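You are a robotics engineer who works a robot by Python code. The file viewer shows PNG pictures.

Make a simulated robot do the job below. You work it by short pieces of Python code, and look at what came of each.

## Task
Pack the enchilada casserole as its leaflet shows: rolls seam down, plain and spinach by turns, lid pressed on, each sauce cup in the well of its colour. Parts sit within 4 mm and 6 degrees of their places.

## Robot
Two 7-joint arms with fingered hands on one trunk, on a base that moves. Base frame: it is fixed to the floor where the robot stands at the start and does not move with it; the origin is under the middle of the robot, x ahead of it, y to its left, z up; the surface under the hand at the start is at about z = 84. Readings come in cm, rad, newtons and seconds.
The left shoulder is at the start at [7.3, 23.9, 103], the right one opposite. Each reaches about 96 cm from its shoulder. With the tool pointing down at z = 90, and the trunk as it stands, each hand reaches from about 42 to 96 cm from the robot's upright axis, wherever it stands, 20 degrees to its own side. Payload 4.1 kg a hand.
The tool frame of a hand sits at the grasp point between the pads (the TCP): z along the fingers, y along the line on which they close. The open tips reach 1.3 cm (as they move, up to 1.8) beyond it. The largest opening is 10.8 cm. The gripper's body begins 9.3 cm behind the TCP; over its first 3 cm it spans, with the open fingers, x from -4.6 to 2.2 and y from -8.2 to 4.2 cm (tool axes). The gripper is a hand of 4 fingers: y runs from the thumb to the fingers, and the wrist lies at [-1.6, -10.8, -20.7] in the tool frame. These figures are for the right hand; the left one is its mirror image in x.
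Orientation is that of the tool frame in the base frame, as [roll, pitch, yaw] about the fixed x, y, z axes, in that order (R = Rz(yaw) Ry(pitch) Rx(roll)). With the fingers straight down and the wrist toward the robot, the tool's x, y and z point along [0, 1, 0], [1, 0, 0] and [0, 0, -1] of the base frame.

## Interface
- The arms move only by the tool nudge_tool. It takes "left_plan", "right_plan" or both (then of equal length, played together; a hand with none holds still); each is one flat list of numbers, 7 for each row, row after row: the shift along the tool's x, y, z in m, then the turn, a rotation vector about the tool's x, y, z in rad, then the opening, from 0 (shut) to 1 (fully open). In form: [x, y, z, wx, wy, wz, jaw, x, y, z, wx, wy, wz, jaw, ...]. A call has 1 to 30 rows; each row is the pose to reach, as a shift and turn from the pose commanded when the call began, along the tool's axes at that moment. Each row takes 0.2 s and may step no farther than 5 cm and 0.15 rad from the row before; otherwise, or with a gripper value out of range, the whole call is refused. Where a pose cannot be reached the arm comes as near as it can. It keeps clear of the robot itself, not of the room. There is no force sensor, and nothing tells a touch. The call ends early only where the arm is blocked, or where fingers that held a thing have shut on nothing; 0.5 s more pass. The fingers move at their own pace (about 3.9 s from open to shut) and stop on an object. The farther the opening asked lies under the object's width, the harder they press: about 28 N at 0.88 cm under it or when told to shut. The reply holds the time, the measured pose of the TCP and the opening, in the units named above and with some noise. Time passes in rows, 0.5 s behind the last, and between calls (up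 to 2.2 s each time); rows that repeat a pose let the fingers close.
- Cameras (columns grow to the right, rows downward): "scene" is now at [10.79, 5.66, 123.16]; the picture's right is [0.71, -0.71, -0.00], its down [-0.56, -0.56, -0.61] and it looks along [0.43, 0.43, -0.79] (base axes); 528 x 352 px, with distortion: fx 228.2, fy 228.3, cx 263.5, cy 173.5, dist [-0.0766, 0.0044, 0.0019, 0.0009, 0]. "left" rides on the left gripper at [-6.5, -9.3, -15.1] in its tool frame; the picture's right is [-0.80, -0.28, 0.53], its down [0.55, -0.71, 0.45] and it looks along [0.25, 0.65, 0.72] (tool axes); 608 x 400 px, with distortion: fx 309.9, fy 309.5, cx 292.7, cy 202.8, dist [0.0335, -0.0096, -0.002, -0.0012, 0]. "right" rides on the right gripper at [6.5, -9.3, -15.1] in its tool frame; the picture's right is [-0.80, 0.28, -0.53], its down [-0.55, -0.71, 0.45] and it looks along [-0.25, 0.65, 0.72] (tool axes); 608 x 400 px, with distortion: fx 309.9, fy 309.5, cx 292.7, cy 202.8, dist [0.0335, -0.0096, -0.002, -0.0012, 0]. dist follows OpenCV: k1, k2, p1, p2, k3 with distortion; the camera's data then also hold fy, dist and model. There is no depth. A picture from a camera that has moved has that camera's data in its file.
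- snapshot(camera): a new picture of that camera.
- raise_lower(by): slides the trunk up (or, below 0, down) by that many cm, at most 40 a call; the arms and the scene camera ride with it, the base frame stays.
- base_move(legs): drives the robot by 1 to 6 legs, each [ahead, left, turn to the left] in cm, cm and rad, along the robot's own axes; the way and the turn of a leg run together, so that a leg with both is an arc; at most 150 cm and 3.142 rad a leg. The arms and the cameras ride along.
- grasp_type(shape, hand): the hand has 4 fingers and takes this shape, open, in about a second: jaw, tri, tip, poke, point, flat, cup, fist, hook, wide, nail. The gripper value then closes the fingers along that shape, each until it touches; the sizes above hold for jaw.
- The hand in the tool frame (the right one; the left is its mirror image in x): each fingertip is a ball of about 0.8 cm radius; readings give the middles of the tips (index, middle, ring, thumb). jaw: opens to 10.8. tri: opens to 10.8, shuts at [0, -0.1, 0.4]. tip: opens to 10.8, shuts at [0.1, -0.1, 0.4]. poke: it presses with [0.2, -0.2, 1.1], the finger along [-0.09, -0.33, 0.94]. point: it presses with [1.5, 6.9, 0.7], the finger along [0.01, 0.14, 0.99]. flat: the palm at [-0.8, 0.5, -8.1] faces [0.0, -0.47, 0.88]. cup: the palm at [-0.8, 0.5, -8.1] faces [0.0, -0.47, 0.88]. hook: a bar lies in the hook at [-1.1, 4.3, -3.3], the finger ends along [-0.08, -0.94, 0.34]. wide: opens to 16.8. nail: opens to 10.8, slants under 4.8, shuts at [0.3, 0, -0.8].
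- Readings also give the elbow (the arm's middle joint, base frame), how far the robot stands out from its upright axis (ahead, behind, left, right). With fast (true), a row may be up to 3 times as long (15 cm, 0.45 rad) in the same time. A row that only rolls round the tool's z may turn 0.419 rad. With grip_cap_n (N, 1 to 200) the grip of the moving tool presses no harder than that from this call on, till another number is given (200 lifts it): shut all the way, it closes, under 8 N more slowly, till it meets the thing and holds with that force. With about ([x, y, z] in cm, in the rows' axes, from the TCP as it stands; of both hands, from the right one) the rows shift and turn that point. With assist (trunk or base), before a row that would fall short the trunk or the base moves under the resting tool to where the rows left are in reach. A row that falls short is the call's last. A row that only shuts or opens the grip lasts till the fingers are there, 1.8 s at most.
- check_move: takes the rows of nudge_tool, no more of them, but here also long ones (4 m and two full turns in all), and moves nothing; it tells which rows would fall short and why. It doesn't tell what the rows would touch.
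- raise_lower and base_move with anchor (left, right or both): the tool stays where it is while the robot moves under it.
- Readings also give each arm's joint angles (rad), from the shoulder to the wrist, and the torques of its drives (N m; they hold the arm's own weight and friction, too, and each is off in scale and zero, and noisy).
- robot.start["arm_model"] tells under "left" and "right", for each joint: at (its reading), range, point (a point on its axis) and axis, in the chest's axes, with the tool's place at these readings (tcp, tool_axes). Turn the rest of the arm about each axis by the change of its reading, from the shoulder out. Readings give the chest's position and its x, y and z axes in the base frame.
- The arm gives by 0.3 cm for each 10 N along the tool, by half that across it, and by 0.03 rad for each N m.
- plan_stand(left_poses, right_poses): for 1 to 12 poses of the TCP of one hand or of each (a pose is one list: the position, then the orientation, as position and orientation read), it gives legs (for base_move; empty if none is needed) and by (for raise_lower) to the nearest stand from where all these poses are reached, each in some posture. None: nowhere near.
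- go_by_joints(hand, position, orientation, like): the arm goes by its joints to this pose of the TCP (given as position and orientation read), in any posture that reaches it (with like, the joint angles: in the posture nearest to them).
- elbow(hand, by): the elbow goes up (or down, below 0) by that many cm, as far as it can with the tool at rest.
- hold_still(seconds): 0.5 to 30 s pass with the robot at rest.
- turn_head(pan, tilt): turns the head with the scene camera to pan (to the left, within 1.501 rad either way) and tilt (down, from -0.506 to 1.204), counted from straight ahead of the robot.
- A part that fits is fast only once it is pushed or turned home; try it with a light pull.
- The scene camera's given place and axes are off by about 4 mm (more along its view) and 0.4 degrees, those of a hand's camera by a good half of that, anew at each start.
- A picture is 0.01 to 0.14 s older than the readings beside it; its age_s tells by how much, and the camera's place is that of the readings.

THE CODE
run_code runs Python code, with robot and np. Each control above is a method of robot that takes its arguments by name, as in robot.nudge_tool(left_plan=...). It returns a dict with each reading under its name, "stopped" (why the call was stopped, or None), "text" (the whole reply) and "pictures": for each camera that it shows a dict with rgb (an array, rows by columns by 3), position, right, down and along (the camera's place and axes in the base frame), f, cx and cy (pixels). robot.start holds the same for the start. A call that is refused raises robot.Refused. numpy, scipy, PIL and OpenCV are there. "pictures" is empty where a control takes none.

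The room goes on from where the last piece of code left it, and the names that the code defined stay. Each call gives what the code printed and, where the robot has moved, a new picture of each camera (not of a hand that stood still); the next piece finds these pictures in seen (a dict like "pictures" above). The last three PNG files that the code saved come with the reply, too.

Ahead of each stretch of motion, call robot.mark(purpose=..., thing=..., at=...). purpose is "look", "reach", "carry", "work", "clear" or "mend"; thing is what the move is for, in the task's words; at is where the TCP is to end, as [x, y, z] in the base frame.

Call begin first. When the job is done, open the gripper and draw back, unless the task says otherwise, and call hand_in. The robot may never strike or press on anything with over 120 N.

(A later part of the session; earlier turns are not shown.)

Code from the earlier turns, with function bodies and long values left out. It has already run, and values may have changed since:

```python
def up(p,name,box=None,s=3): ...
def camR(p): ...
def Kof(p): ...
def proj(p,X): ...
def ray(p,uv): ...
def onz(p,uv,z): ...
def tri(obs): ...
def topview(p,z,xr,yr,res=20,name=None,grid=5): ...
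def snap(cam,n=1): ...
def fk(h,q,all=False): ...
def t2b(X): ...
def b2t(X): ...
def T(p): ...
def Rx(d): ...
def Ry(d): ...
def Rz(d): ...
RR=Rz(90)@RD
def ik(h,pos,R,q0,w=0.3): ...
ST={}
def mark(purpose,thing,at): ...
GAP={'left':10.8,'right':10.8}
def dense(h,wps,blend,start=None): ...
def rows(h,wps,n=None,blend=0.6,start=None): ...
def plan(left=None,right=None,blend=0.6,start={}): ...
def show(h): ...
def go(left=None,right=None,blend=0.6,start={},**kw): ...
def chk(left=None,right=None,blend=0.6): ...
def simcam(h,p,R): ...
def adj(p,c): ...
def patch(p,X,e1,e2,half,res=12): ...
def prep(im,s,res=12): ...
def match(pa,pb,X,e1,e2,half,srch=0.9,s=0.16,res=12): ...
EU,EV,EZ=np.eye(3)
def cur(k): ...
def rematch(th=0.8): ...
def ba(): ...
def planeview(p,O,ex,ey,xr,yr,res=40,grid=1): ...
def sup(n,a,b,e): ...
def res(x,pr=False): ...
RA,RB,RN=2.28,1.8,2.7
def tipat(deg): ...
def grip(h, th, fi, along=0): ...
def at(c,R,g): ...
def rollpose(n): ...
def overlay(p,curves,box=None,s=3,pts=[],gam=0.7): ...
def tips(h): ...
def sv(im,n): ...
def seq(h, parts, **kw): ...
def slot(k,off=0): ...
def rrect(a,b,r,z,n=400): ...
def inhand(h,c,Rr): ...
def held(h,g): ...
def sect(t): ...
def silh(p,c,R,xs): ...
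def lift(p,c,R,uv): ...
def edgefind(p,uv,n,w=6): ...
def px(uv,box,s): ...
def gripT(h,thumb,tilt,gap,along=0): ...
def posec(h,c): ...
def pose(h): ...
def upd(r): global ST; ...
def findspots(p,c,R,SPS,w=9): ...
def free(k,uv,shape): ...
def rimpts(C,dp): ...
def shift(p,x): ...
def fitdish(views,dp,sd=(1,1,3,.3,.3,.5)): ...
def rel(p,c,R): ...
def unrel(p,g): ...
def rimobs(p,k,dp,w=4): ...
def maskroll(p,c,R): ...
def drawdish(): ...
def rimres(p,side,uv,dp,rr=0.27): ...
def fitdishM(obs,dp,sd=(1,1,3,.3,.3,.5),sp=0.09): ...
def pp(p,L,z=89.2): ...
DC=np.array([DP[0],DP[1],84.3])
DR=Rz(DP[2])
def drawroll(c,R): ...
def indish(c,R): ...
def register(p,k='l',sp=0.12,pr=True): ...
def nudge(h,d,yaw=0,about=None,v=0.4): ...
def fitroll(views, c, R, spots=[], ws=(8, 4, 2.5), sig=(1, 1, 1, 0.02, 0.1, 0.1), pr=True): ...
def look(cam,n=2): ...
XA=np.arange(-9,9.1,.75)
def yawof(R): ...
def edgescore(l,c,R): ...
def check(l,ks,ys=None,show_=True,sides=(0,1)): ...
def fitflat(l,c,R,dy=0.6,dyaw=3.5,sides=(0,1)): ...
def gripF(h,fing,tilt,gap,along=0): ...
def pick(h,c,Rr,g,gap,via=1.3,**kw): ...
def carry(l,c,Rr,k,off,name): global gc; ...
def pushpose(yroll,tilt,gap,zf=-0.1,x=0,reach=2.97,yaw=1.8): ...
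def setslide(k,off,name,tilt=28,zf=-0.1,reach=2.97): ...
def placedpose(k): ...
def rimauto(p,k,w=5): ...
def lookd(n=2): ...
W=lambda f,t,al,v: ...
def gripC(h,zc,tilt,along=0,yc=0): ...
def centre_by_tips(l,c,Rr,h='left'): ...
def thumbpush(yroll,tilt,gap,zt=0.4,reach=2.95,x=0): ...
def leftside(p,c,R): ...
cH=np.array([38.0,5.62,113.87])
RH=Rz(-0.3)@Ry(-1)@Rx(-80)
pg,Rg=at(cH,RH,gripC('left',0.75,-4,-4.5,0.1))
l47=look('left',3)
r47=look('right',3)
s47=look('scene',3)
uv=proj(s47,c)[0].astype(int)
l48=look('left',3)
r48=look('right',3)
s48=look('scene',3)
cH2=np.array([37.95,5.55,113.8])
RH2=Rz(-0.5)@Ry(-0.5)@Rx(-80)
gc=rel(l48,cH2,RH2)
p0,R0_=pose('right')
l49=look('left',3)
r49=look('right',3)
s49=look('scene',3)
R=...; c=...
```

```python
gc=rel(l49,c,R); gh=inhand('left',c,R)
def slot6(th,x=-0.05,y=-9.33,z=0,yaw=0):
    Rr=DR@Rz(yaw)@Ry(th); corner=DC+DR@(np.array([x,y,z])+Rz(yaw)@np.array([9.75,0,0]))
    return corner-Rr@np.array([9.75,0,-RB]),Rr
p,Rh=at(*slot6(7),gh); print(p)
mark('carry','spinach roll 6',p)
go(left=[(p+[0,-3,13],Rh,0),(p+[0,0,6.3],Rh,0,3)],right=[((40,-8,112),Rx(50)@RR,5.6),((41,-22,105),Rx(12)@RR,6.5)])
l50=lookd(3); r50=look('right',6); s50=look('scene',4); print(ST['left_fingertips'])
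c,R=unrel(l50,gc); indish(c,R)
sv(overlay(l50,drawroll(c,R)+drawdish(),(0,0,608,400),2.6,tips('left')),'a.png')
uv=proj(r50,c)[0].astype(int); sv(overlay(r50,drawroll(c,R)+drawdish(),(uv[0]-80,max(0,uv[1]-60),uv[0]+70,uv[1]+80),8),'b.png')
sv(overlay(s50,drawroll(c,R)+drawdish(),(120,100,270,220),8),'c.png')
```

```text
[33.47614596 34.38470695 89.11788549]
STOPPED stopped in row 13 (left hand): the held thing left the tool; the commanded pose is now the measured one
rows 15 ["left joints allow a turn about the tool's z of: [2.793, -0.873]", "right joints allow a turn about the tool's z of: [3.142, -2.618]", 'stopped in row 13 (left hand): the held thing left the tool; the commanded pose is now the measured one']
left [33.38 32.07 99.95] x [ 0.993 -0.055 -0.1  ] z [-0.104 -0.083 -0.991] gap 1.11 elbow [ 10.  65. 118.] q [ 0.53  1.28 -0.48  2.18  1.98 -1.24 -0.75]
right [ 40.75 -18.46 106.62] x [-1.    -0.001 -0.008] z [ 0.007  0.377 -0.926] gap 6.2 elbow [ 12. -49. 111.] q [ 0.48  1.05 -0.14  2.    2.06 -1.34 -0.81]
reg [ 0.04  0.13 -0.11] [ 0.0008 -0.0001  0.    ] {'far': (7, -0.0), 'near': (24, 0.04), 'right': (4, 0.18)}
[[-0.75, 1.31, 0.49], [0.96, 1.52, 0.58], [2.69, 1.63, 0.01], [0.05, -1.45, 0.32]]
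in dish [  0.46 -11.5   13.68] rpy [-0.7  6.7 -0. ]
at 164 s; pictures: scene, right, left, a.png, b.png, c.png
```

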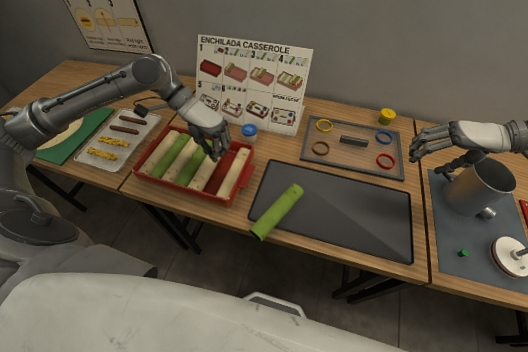

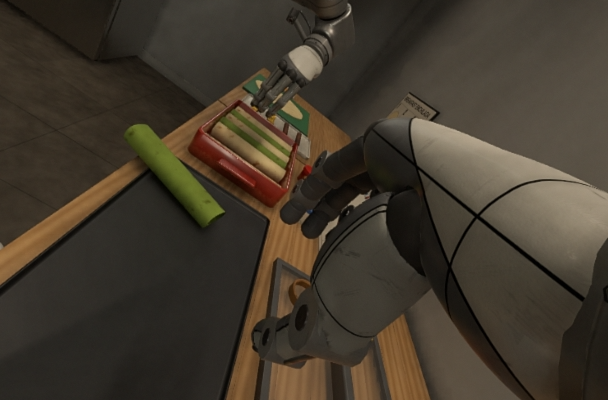

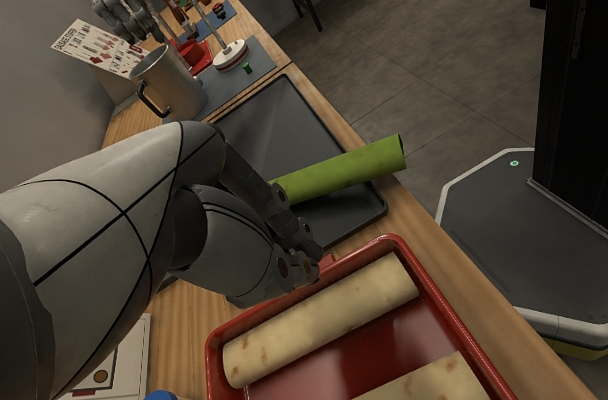

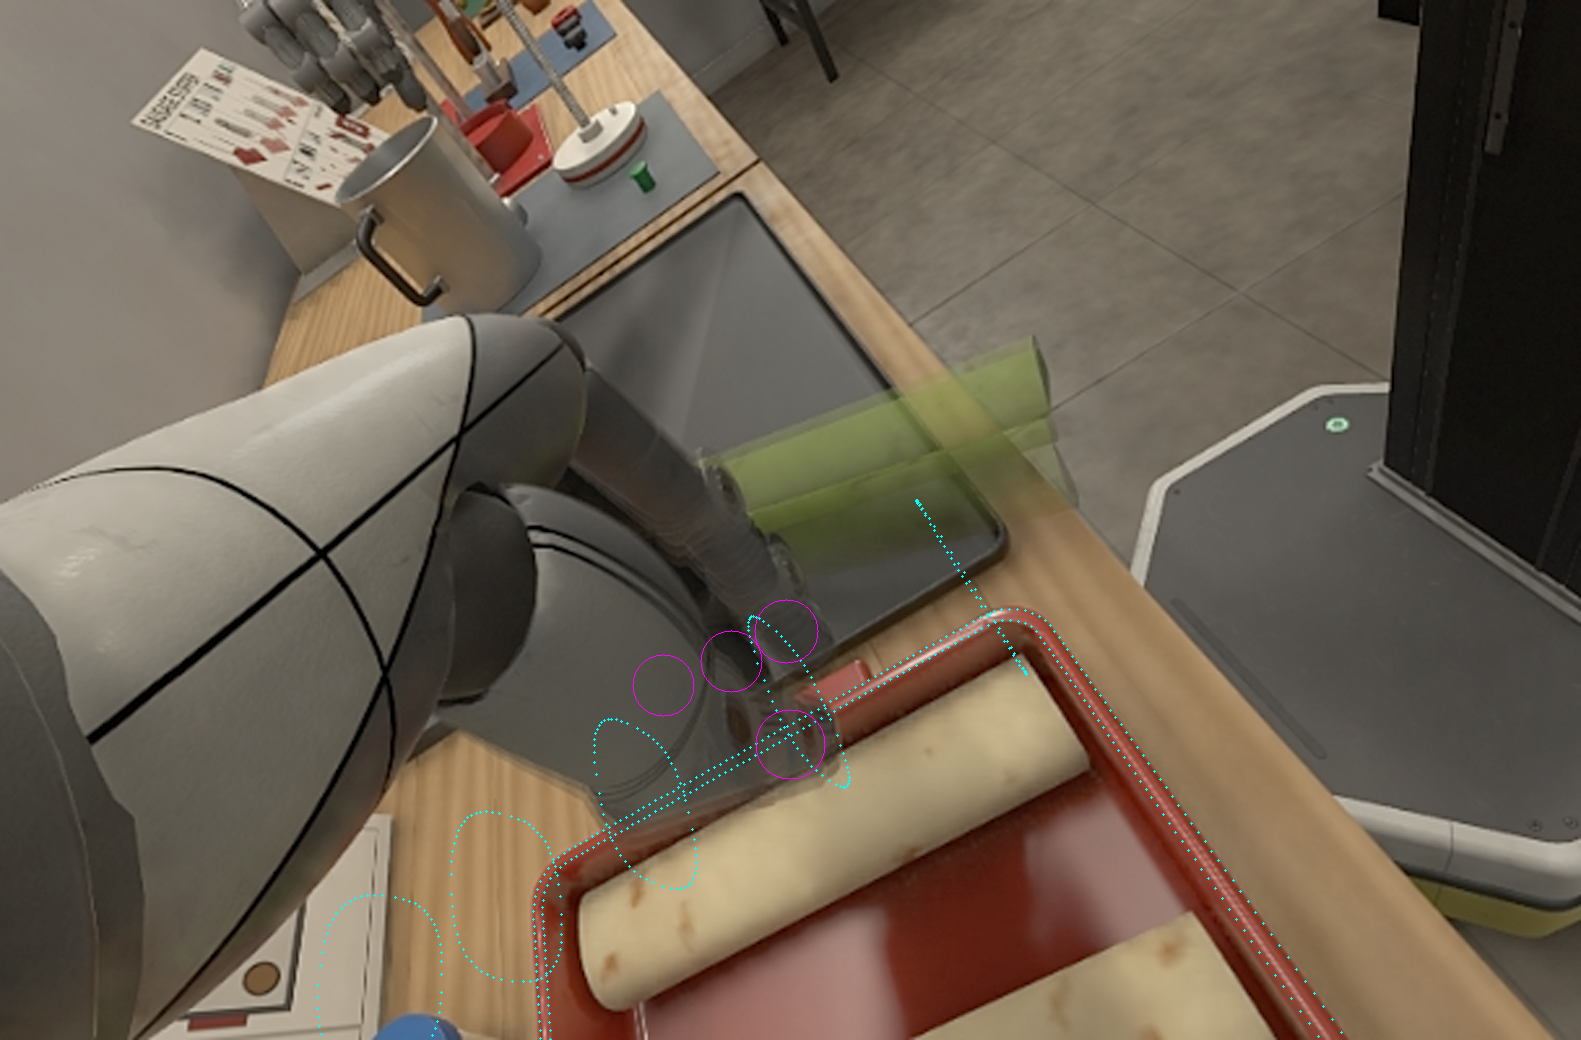

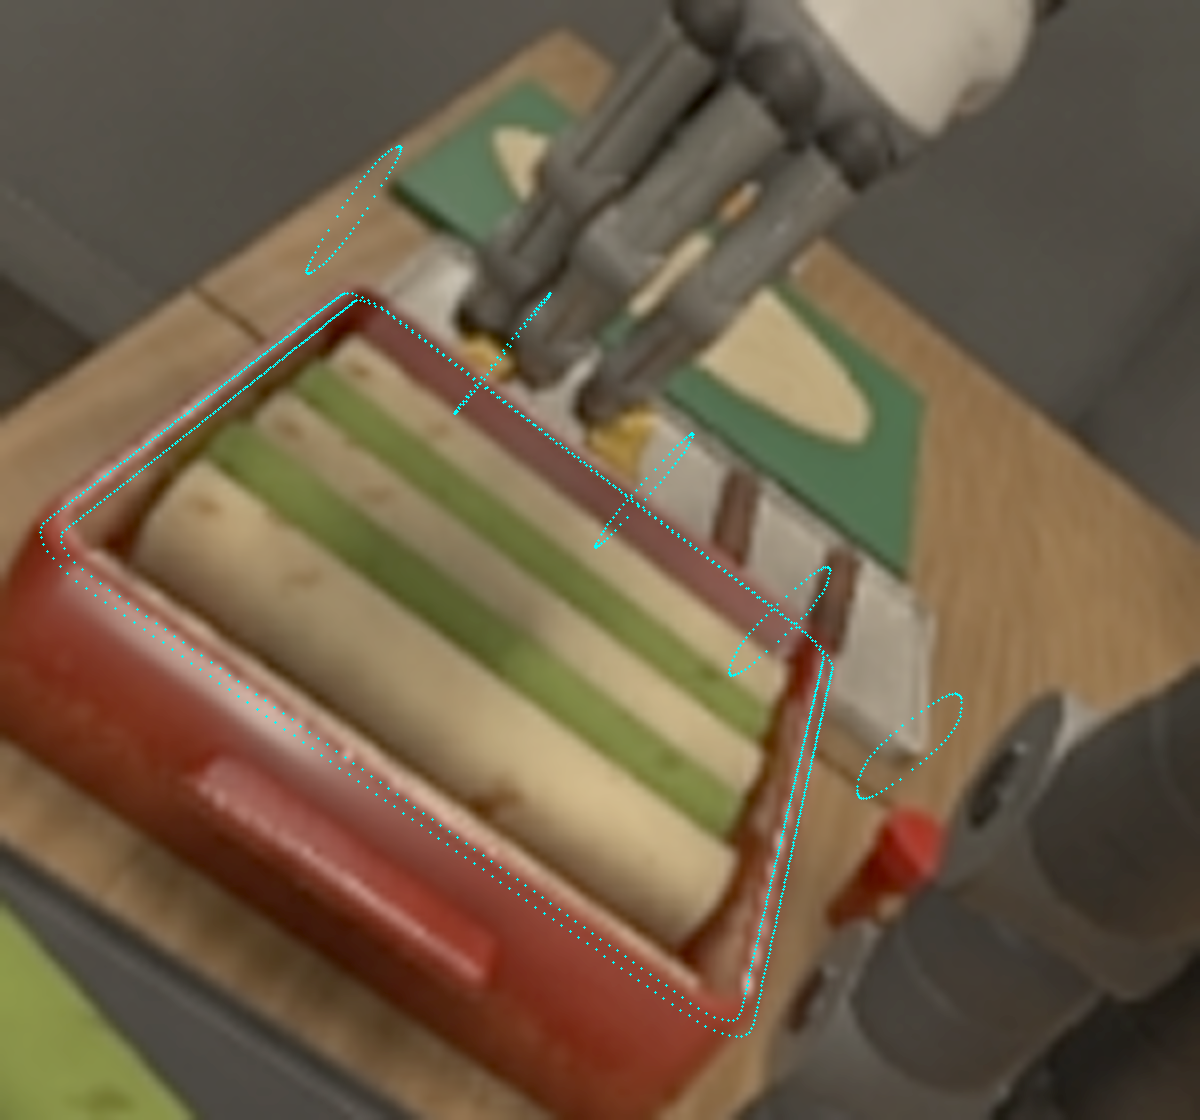

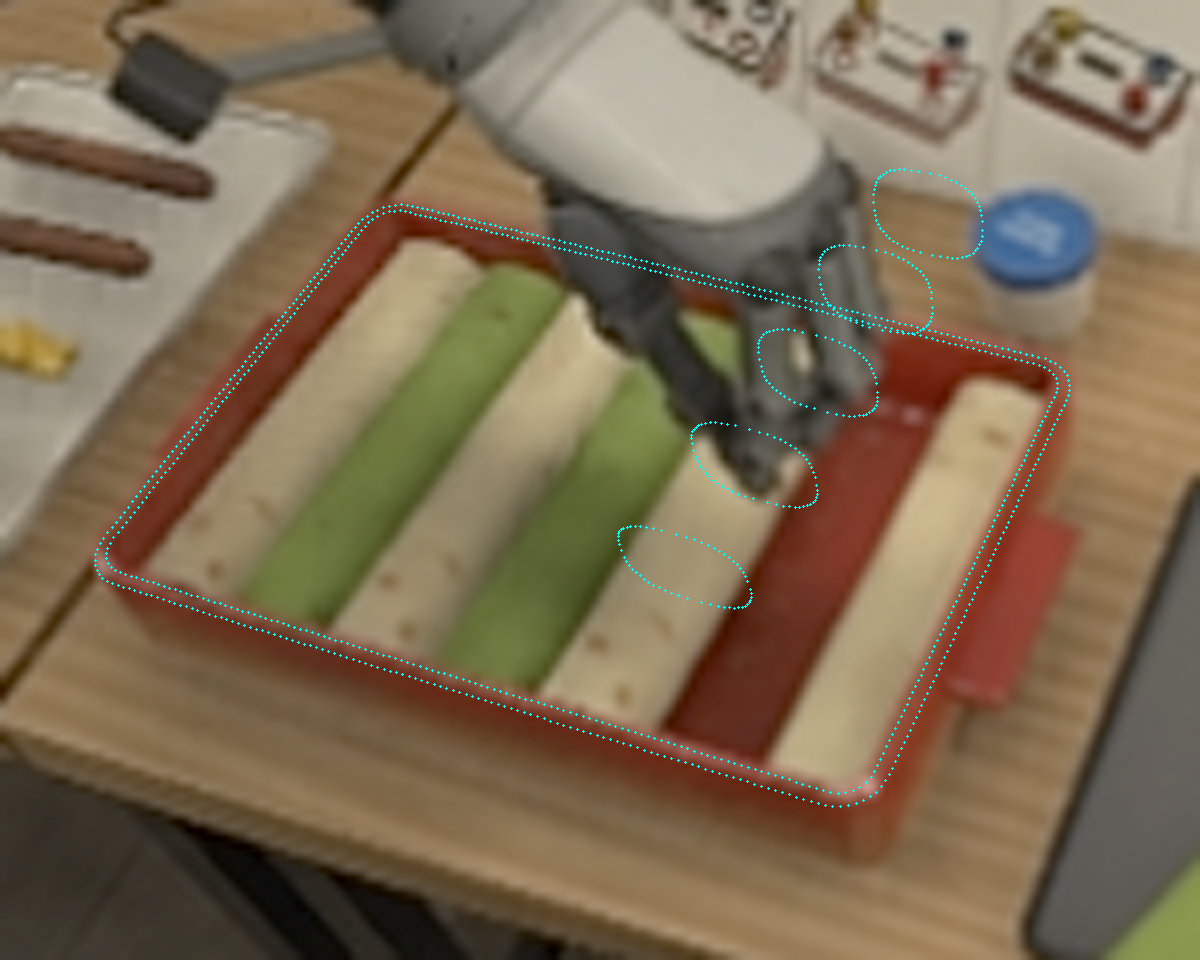

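```python
A_=[look('scene',1) for i in range(3)]
l51=look('left',3); r51=look('right',4); s51=look('scene',4)
print([float(np.abs(a['rgb'][170:250,240:320].astype(float)-s51['rgb'][170:250,240:320]).mean()) for a in A_])
sv(overlay(l51,[],(220,80,460,280),6),'a.png'); sv(overlay(r51,[],(90,80,320,260),6),'b.png'); sv(overlay(s51,[],(220,150,330,260),9),'c.png')
```

```text
[0.65890625, 0.660625, 0.6583333333333333]
at 164 s; pictures: a.png, b.png, c.png
```

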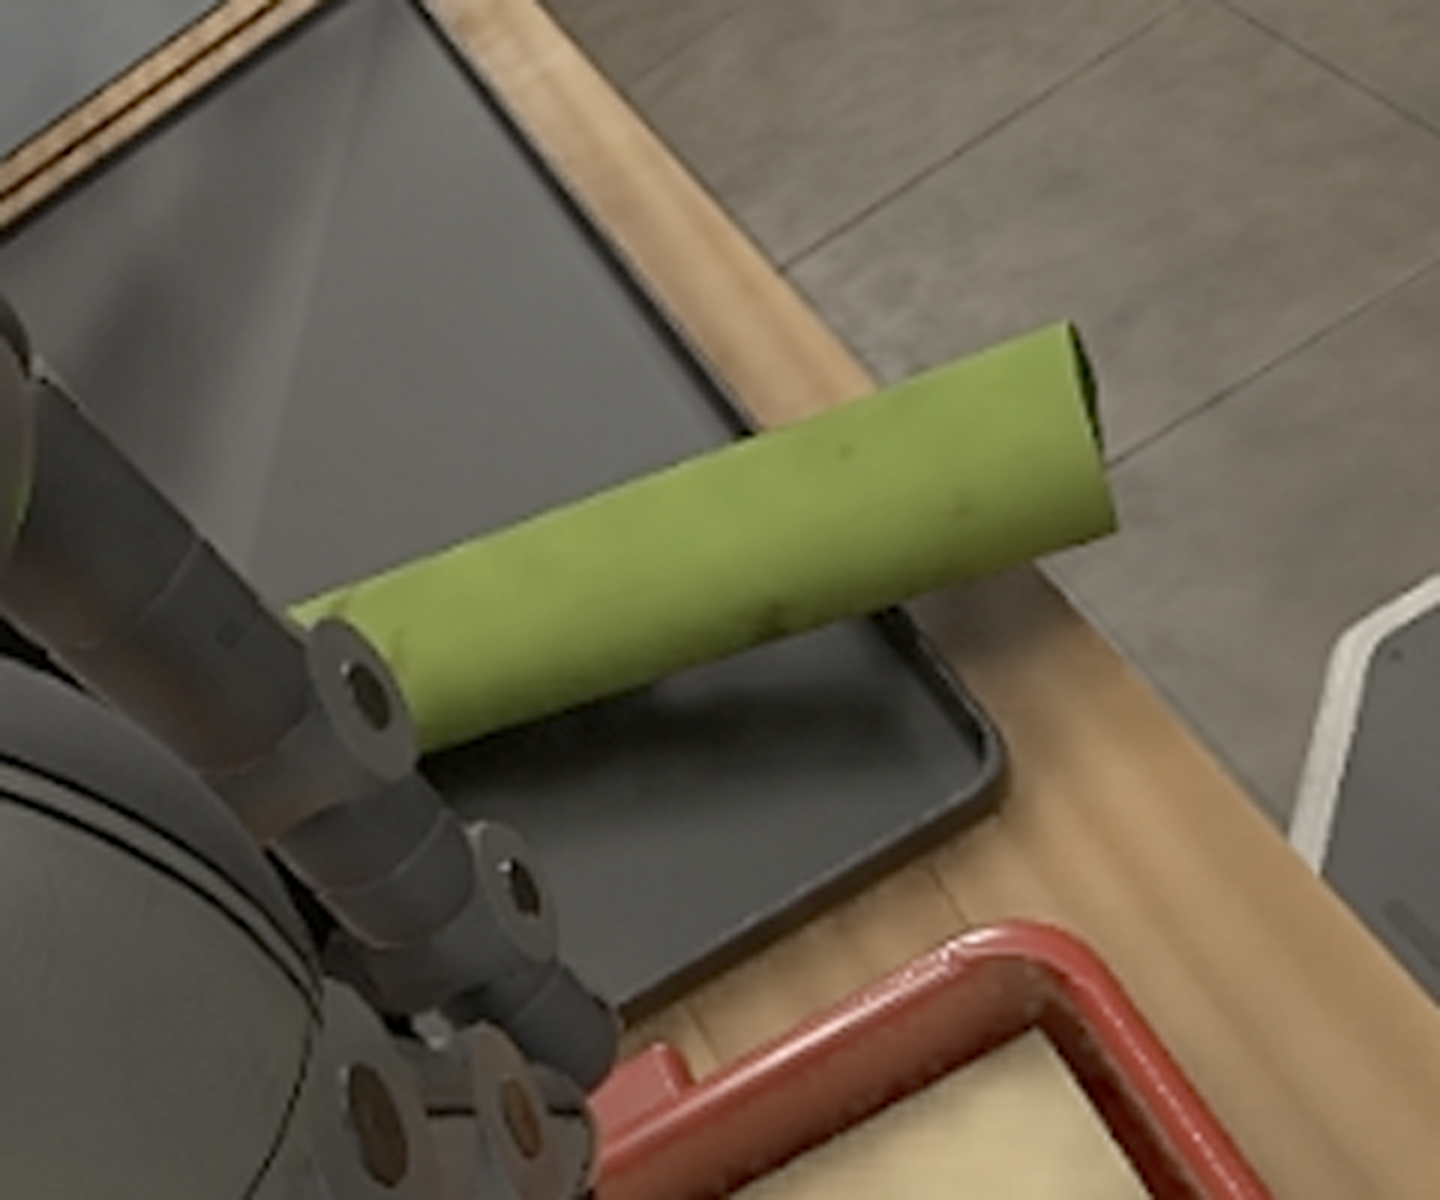

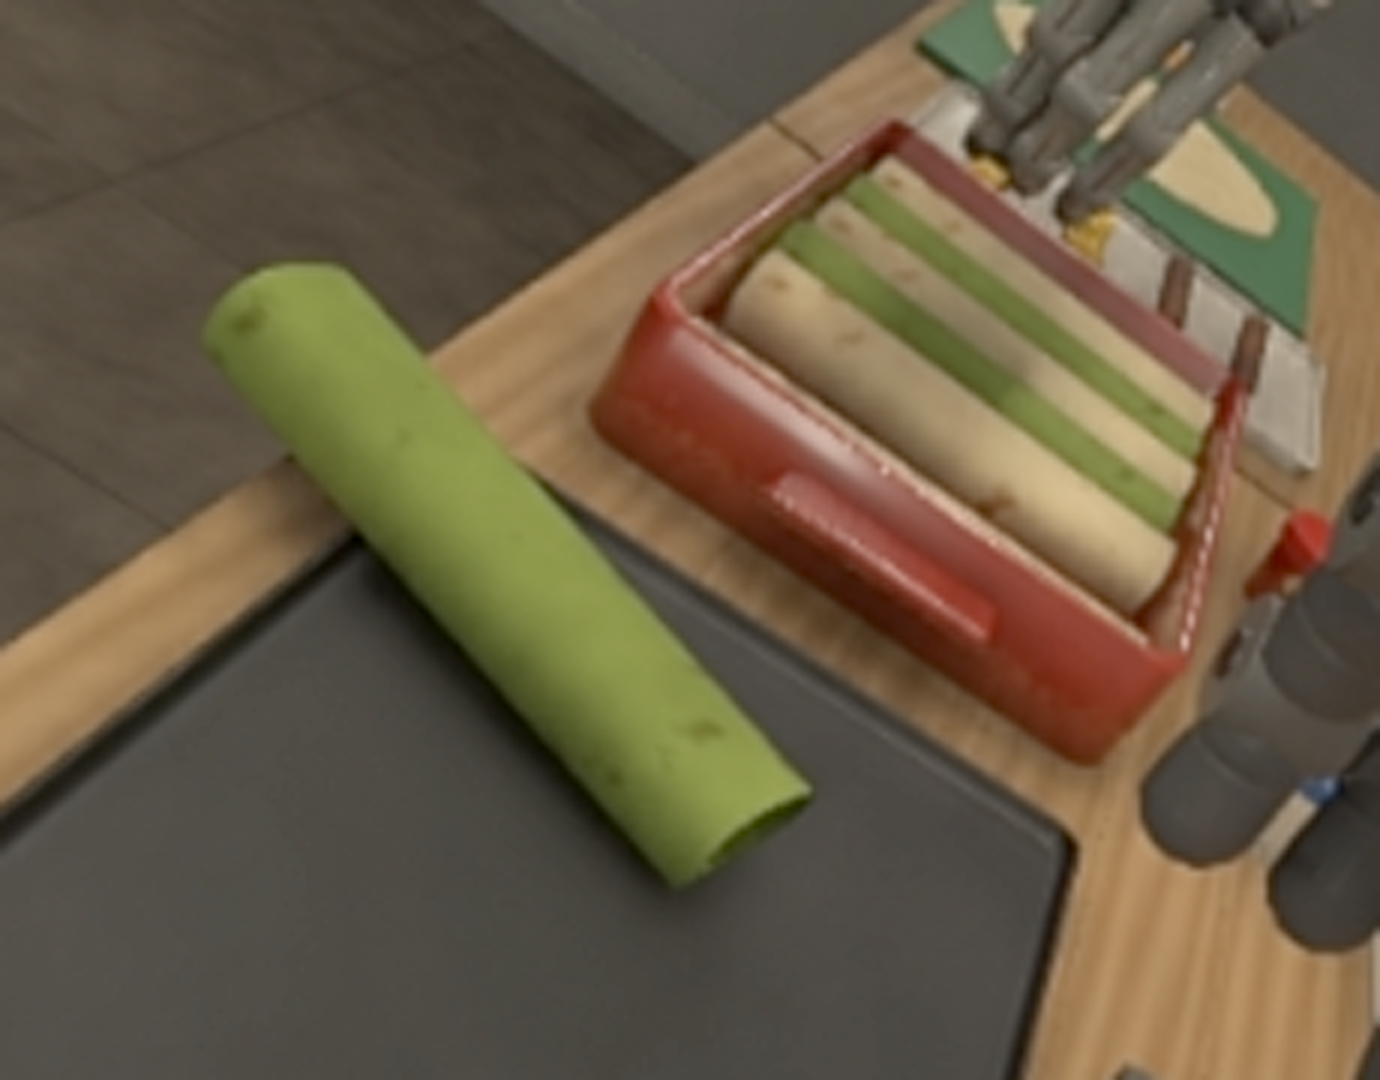

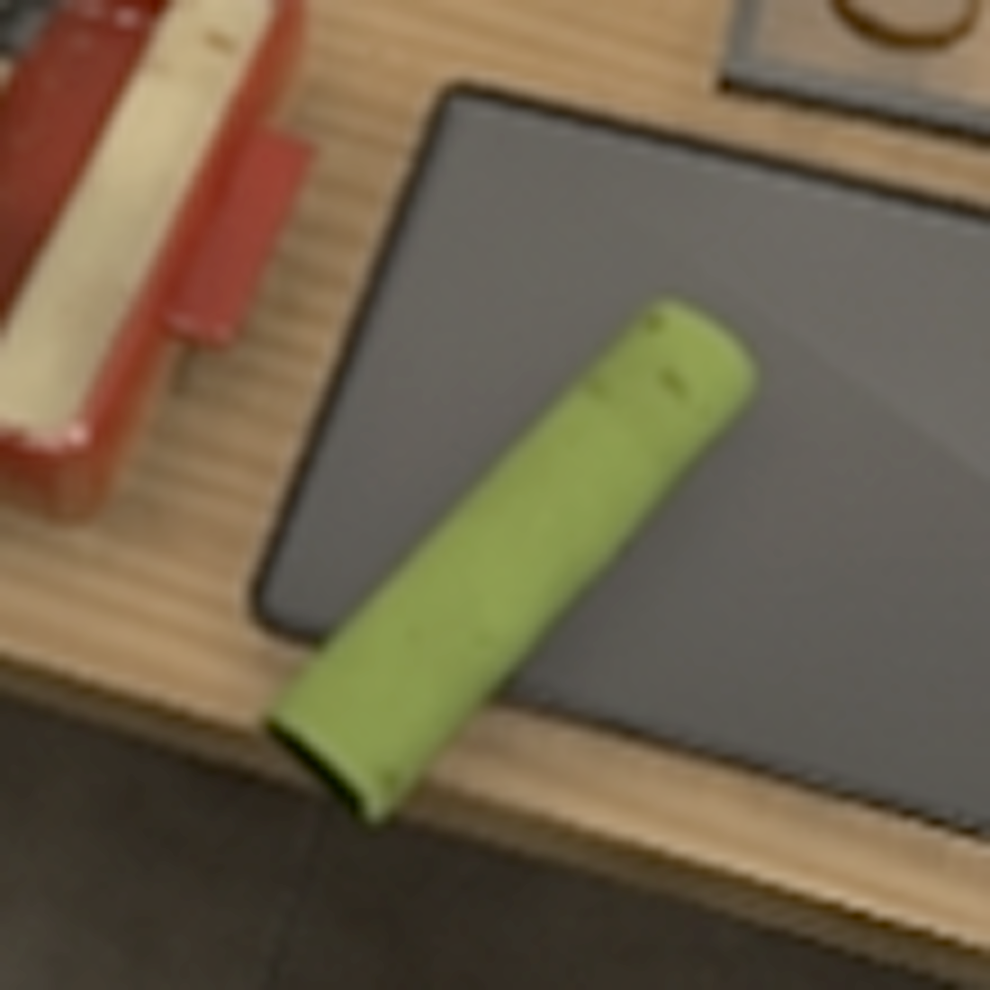

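```python
def pz(box,s,x,y): return np.array([(x+.5)/s-.5+box[0],(y+.5)/s-.5+box[1]])
n_,e=tri([(l51,pz((220,80),6,1090,425)),(r51,pz((90,80),6,270,305)),(s51,pz((220,150),9,322,770))]); print(n_,e)
f_,e=tri([(r51,pz((90,80),6,745,840)),(s51,pz((220,150),9,705,345))]); print(f_,e)
x=(f_-n_)/np.linalg.norm(f_-n_); y=np.cross(EZ,x); y/=np.linalg.norm(y); R=np.c_[x,y,np.cross(x,y)]
c,R=fitroll([(r51,XA,(0,1),(-1,1)),(l51,XA[XA<4],(0,1),(-1,)),(s51,XA,(0,1),(-1,1))],(n_+f_)/2,R,sig=(1,1,1,.1,.1,.1),ws=(7,4,2.5))
cG,RG=c,R
sv(overlay(l51,drawroll(c,R),(220,80,460,280),5),'a.png'); sv(overlay(r51,drawroll(c,R),(90,80,320,260),5),'b.png'); sv(overlay(s51,drawroll(c,R),(220,150,330,260),8),'c.png')
```

```text
[20.06448928 16.50149314 87.45952412] [array([ 1.3, -2.3]), array([1.7, 1.8]), array([-0.2,  0.3])]
[38.14544224  8.79067128 86.56222015] [array([ 1.3, -0.1]), array([0. , 0.6])]
roll [29.13 12.88 86.79] rpy [  7.5   3.3 -23.2] res 0.26 1.03 [25, 25, 7, 7, 18, 17, 7, 25, 25, 7, 7]
at 164 s; pictures: a.png, b.png, c.png
```

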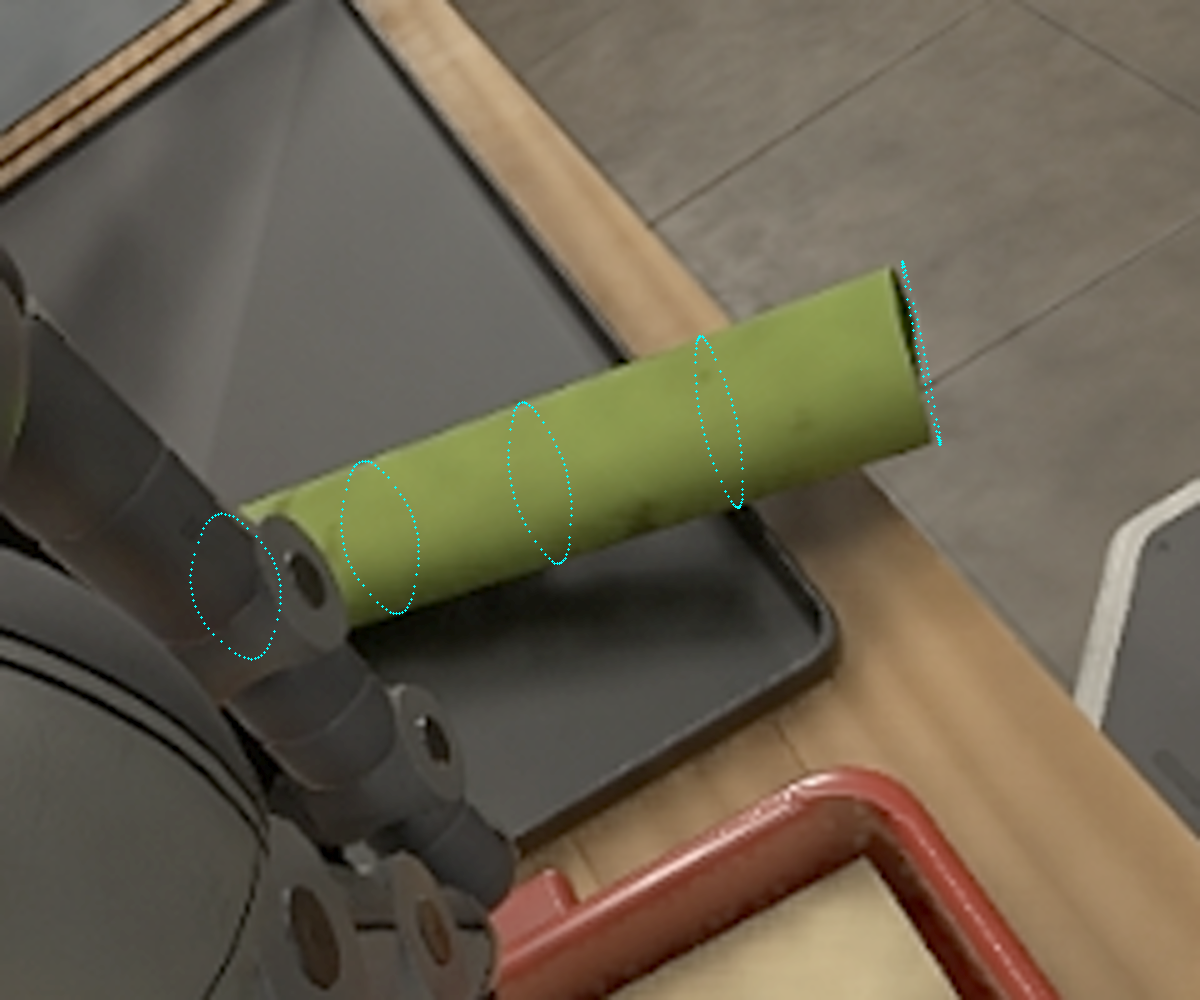

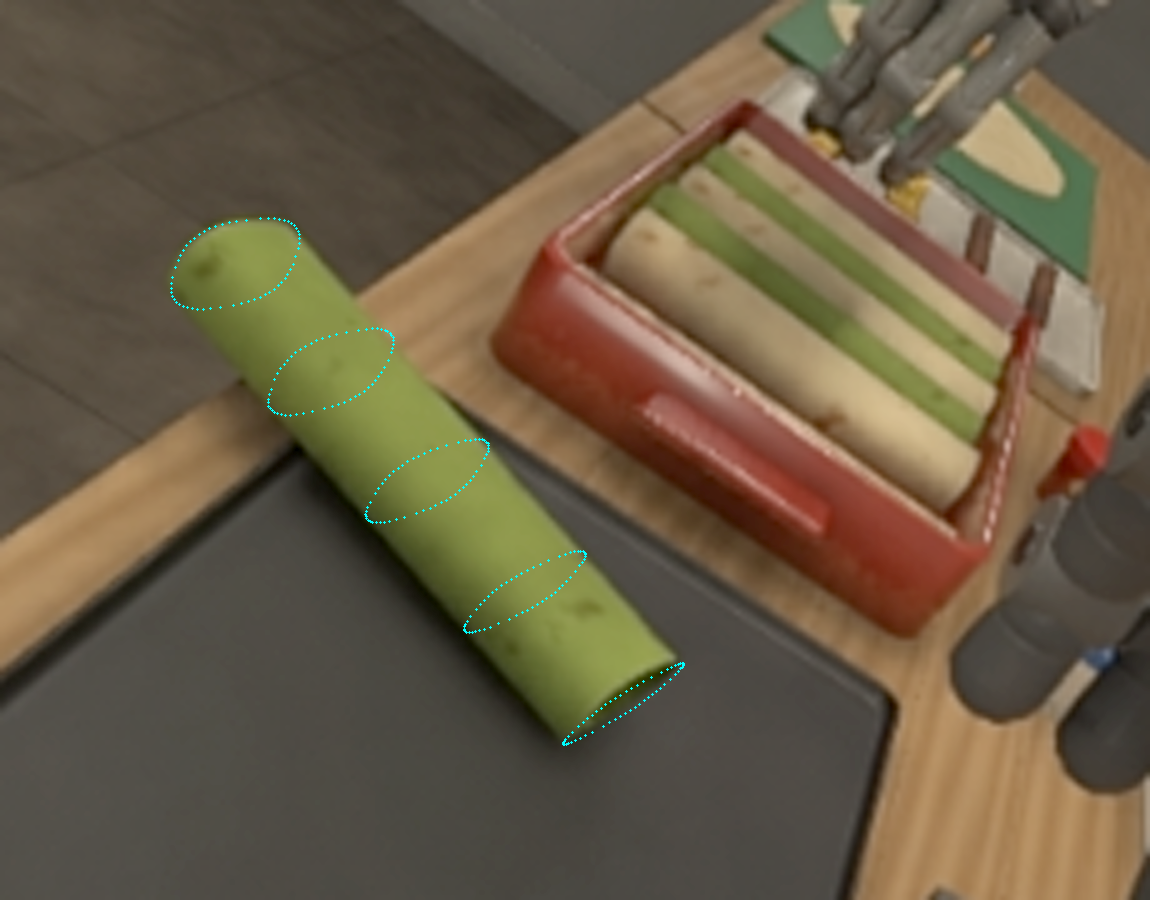

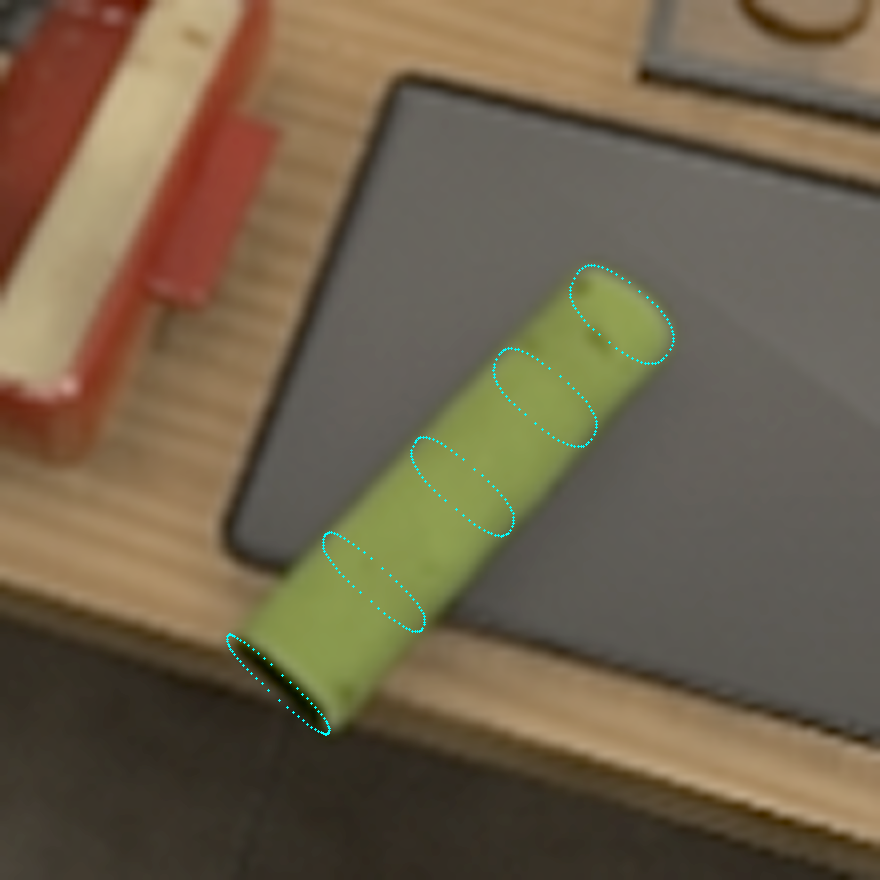

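```python
c,R=fitroll([(r51,XA,(0,1),(-1,1)),(l51,XA[XA<4],(0,1),(-1,)),(s51,XA,(0,1),(-1,1))],cG,Rz(-23.2)@Ry(3.6)@Rx(-1),sig=(1,1,1,.0005,.1,.1),ws=(4,2.5))
cG,RG=c,R
ph,Rh=at(cG,RG,gripC('left',4.8,-3,-0.1,0.1)); pg,_=at(cG,RG,gripC('left',0.3,-3,-0.1,0.1))
GAP['left']=0.5
chk(left=[(ph+[0,0,3],Rh,5.8),(ph,Rh,5.8,2.5),(pg,Rh,5.8)])
```

```text
roll [29.15 12.88 86.77] rpy [ -1.    3.2 -23.2] res 0.28 0.88 [25, 25, 7, 7, 18, 17, 7, 25, 25, 7, 7]
14 every row is in reach
left fingertips at the last pose, as now bent (base frame): [[20.3, 22.8, 87.0], [22.3, 23.0, 87.1], [24.0, 22.8, 87.3], [21.1, 23.8, 87.1]]
at 164 s; pictures: scene
```

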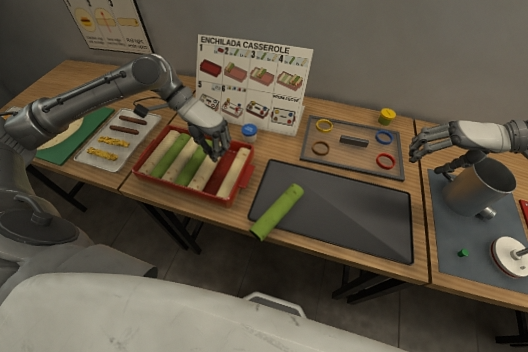

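```python
mark('mend','fallen spinach roll 6',pg)
go(left=[(ph+[0,0,3],Rh,5.8),(ph,Rh,5.8,2.5)])
l52=look('left',3); r52=look('right',4); s52=look('scene',4)
c,R=fitroll([(r52,XA,(0,1),(-1,1)),(l52,XA,(0,1),(-1,1)),(s51,XA,(0,1),(-1,1))],cG,RG,sig=(1,1,1,.0005,.1,.1),ws=(6,4,2.5))
print(np.round((tips('left')-c)@R,2))
sv(overlay(l52,drawroll(c,R),None,2.4,tips('left')),'a.png'); sv(overlay(r52,drawroll(c,R),(90,80,320,260),5,tips('left')),'b.png')
```

```text
rows 13 ["left joints allow a turn about the tool's z of: [3.142, -1.92]"]
left [29.03 13.06 92.03] x [ 0.916 -0.396 -0.058] z [-0.081 -0.043 -0.996] gap 5.54 elbow [ 20.  53. 107.] q [ 0.7   0.82 -0.85  2.26  1.58 -1.28 -0.63]
roll [29.28 12.91 86.7 ] rpy [ -1.    3.6 -23.3] res 0.42 1.13 [25, 25, 7, 7, 15, 17, 7, 7, 25, 25, 7, 7]
[[-1.38 -3.41  4.97]
 [ 0.35 -3.46  5.09]
 [ 2.21 -3.54  5.55]
 [-0.09  3.81  4.84]]
at 168 s; pictures: scene, left, a.png, b.png
```

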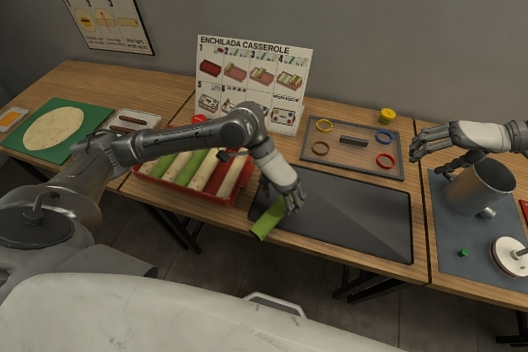

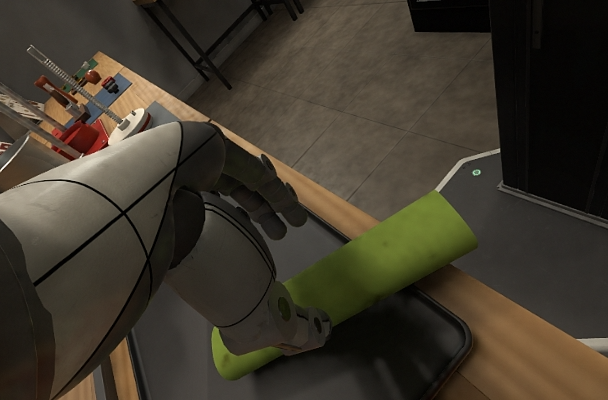

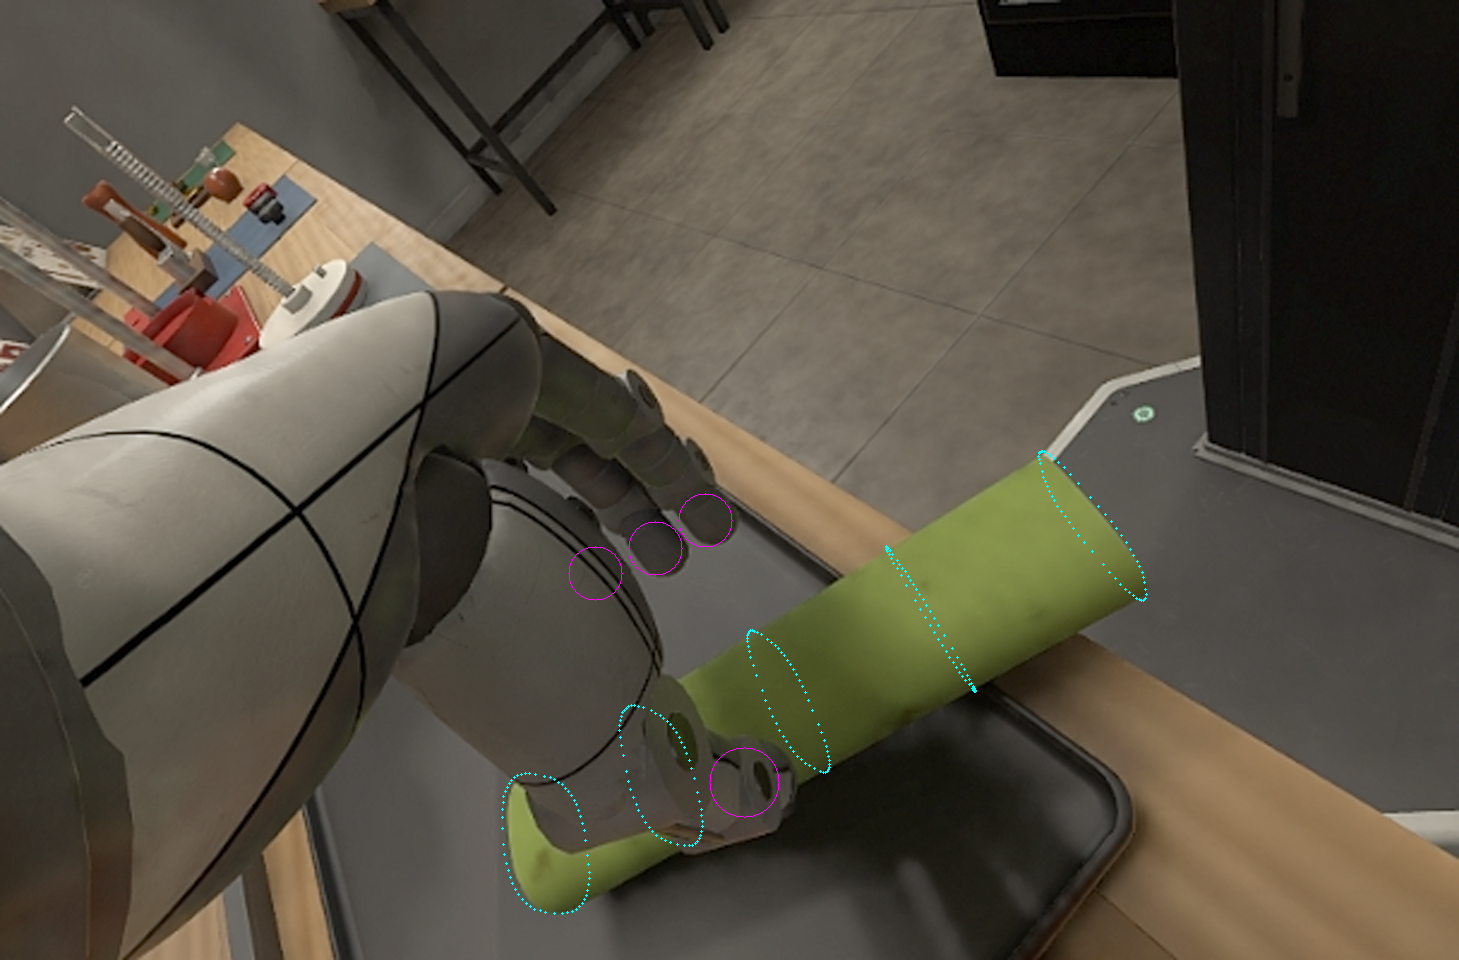

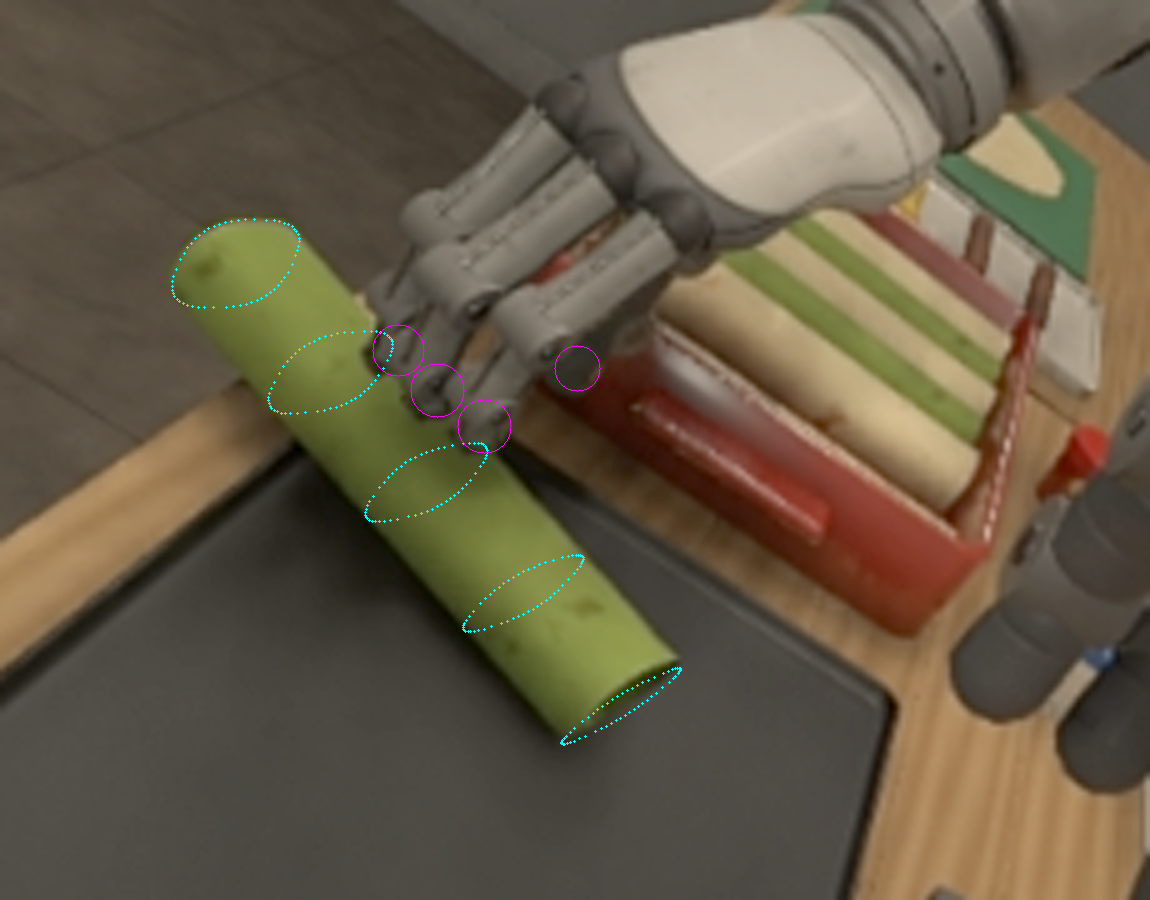

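```python
cG,RG=c,R
g=gripC('left',0.35,-2,-0.1,0.15)
mark('mend','fallen spinach roll 6',at(cG,RG,g)[0])
ok=pick('left',cG,RG,g,5.6,2.6,grip_cap_n=18)
l53=look('left',3); r53=look('right',4); s53=look('scene',4)
c,R=fitroll([(r53,XA[abs(XA)>4.5],(0,1),(-1,1)),(l53,XA,(0,1),(-1,1)),(s53,XA[XA<-3],(0,1),(-1,))],cG,RG,sig=(1,1,1,.0005,.1,.1),ws=(6,4,2.5))
print(np.round((tips('left')-c)@R,2),ST['left_fingertips'])
sv(overlay(l53,drawroll(c,R),None,2.4,tips('left')),'a.png'); sv(overlay(r53,drawroll(c,R),(90,80,320,260),5,tips('left')),'b.png')
```

```text
rows 6 []
left [28.92 13.12 87.36] x [ 0.917 -0.396 -0.057] z [-0.075 -0.031 -0.997] gap 5.54 elbow [ 19.  53. 105.] q [ 0.64  0.79 -0.92  2.2   1.5  -1.25 -0.69]
err [-0.06 -0.11 -0.06]
rows 1 []
left [28.91 13.13 87.36] x [ 0.917 -0.396 -0.057] z [-0.075 -0.031 -0.997] gap 4.01 elbow [ 19.  53. 105.] q [ 0.64  0.79 -0.92  2.21  1.5  -1.25 -0.69]
[[-1.32 -2.85  0.27]
 [ 0.56 -2.78  0.41]
 [ 2.17 -2.82  0.78]
 [-0.24  2.91  0.2 ]]
roll [29.39 12.95 86.66] rpy [ -1.    3.5 -22.6] res 0.46 1.05 [12, 11, 7, 7, 9, 14, 7, 7, 8, 8, 7]
[[-1.42 -2.7   0.42]
 [ 0.46 -2.64  0.56]
 [ 2.08 -2.7   0.92]
 [-0.29  3.05  0.36]] [[-0.85, 2.88, 0.48], [1.03, 2.81, 0.34], [2.65, 2.86, -0.02], [0.22, -2.88, 0.31]]
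at 171 s; pictures: scene, left, a.png, b.png
```

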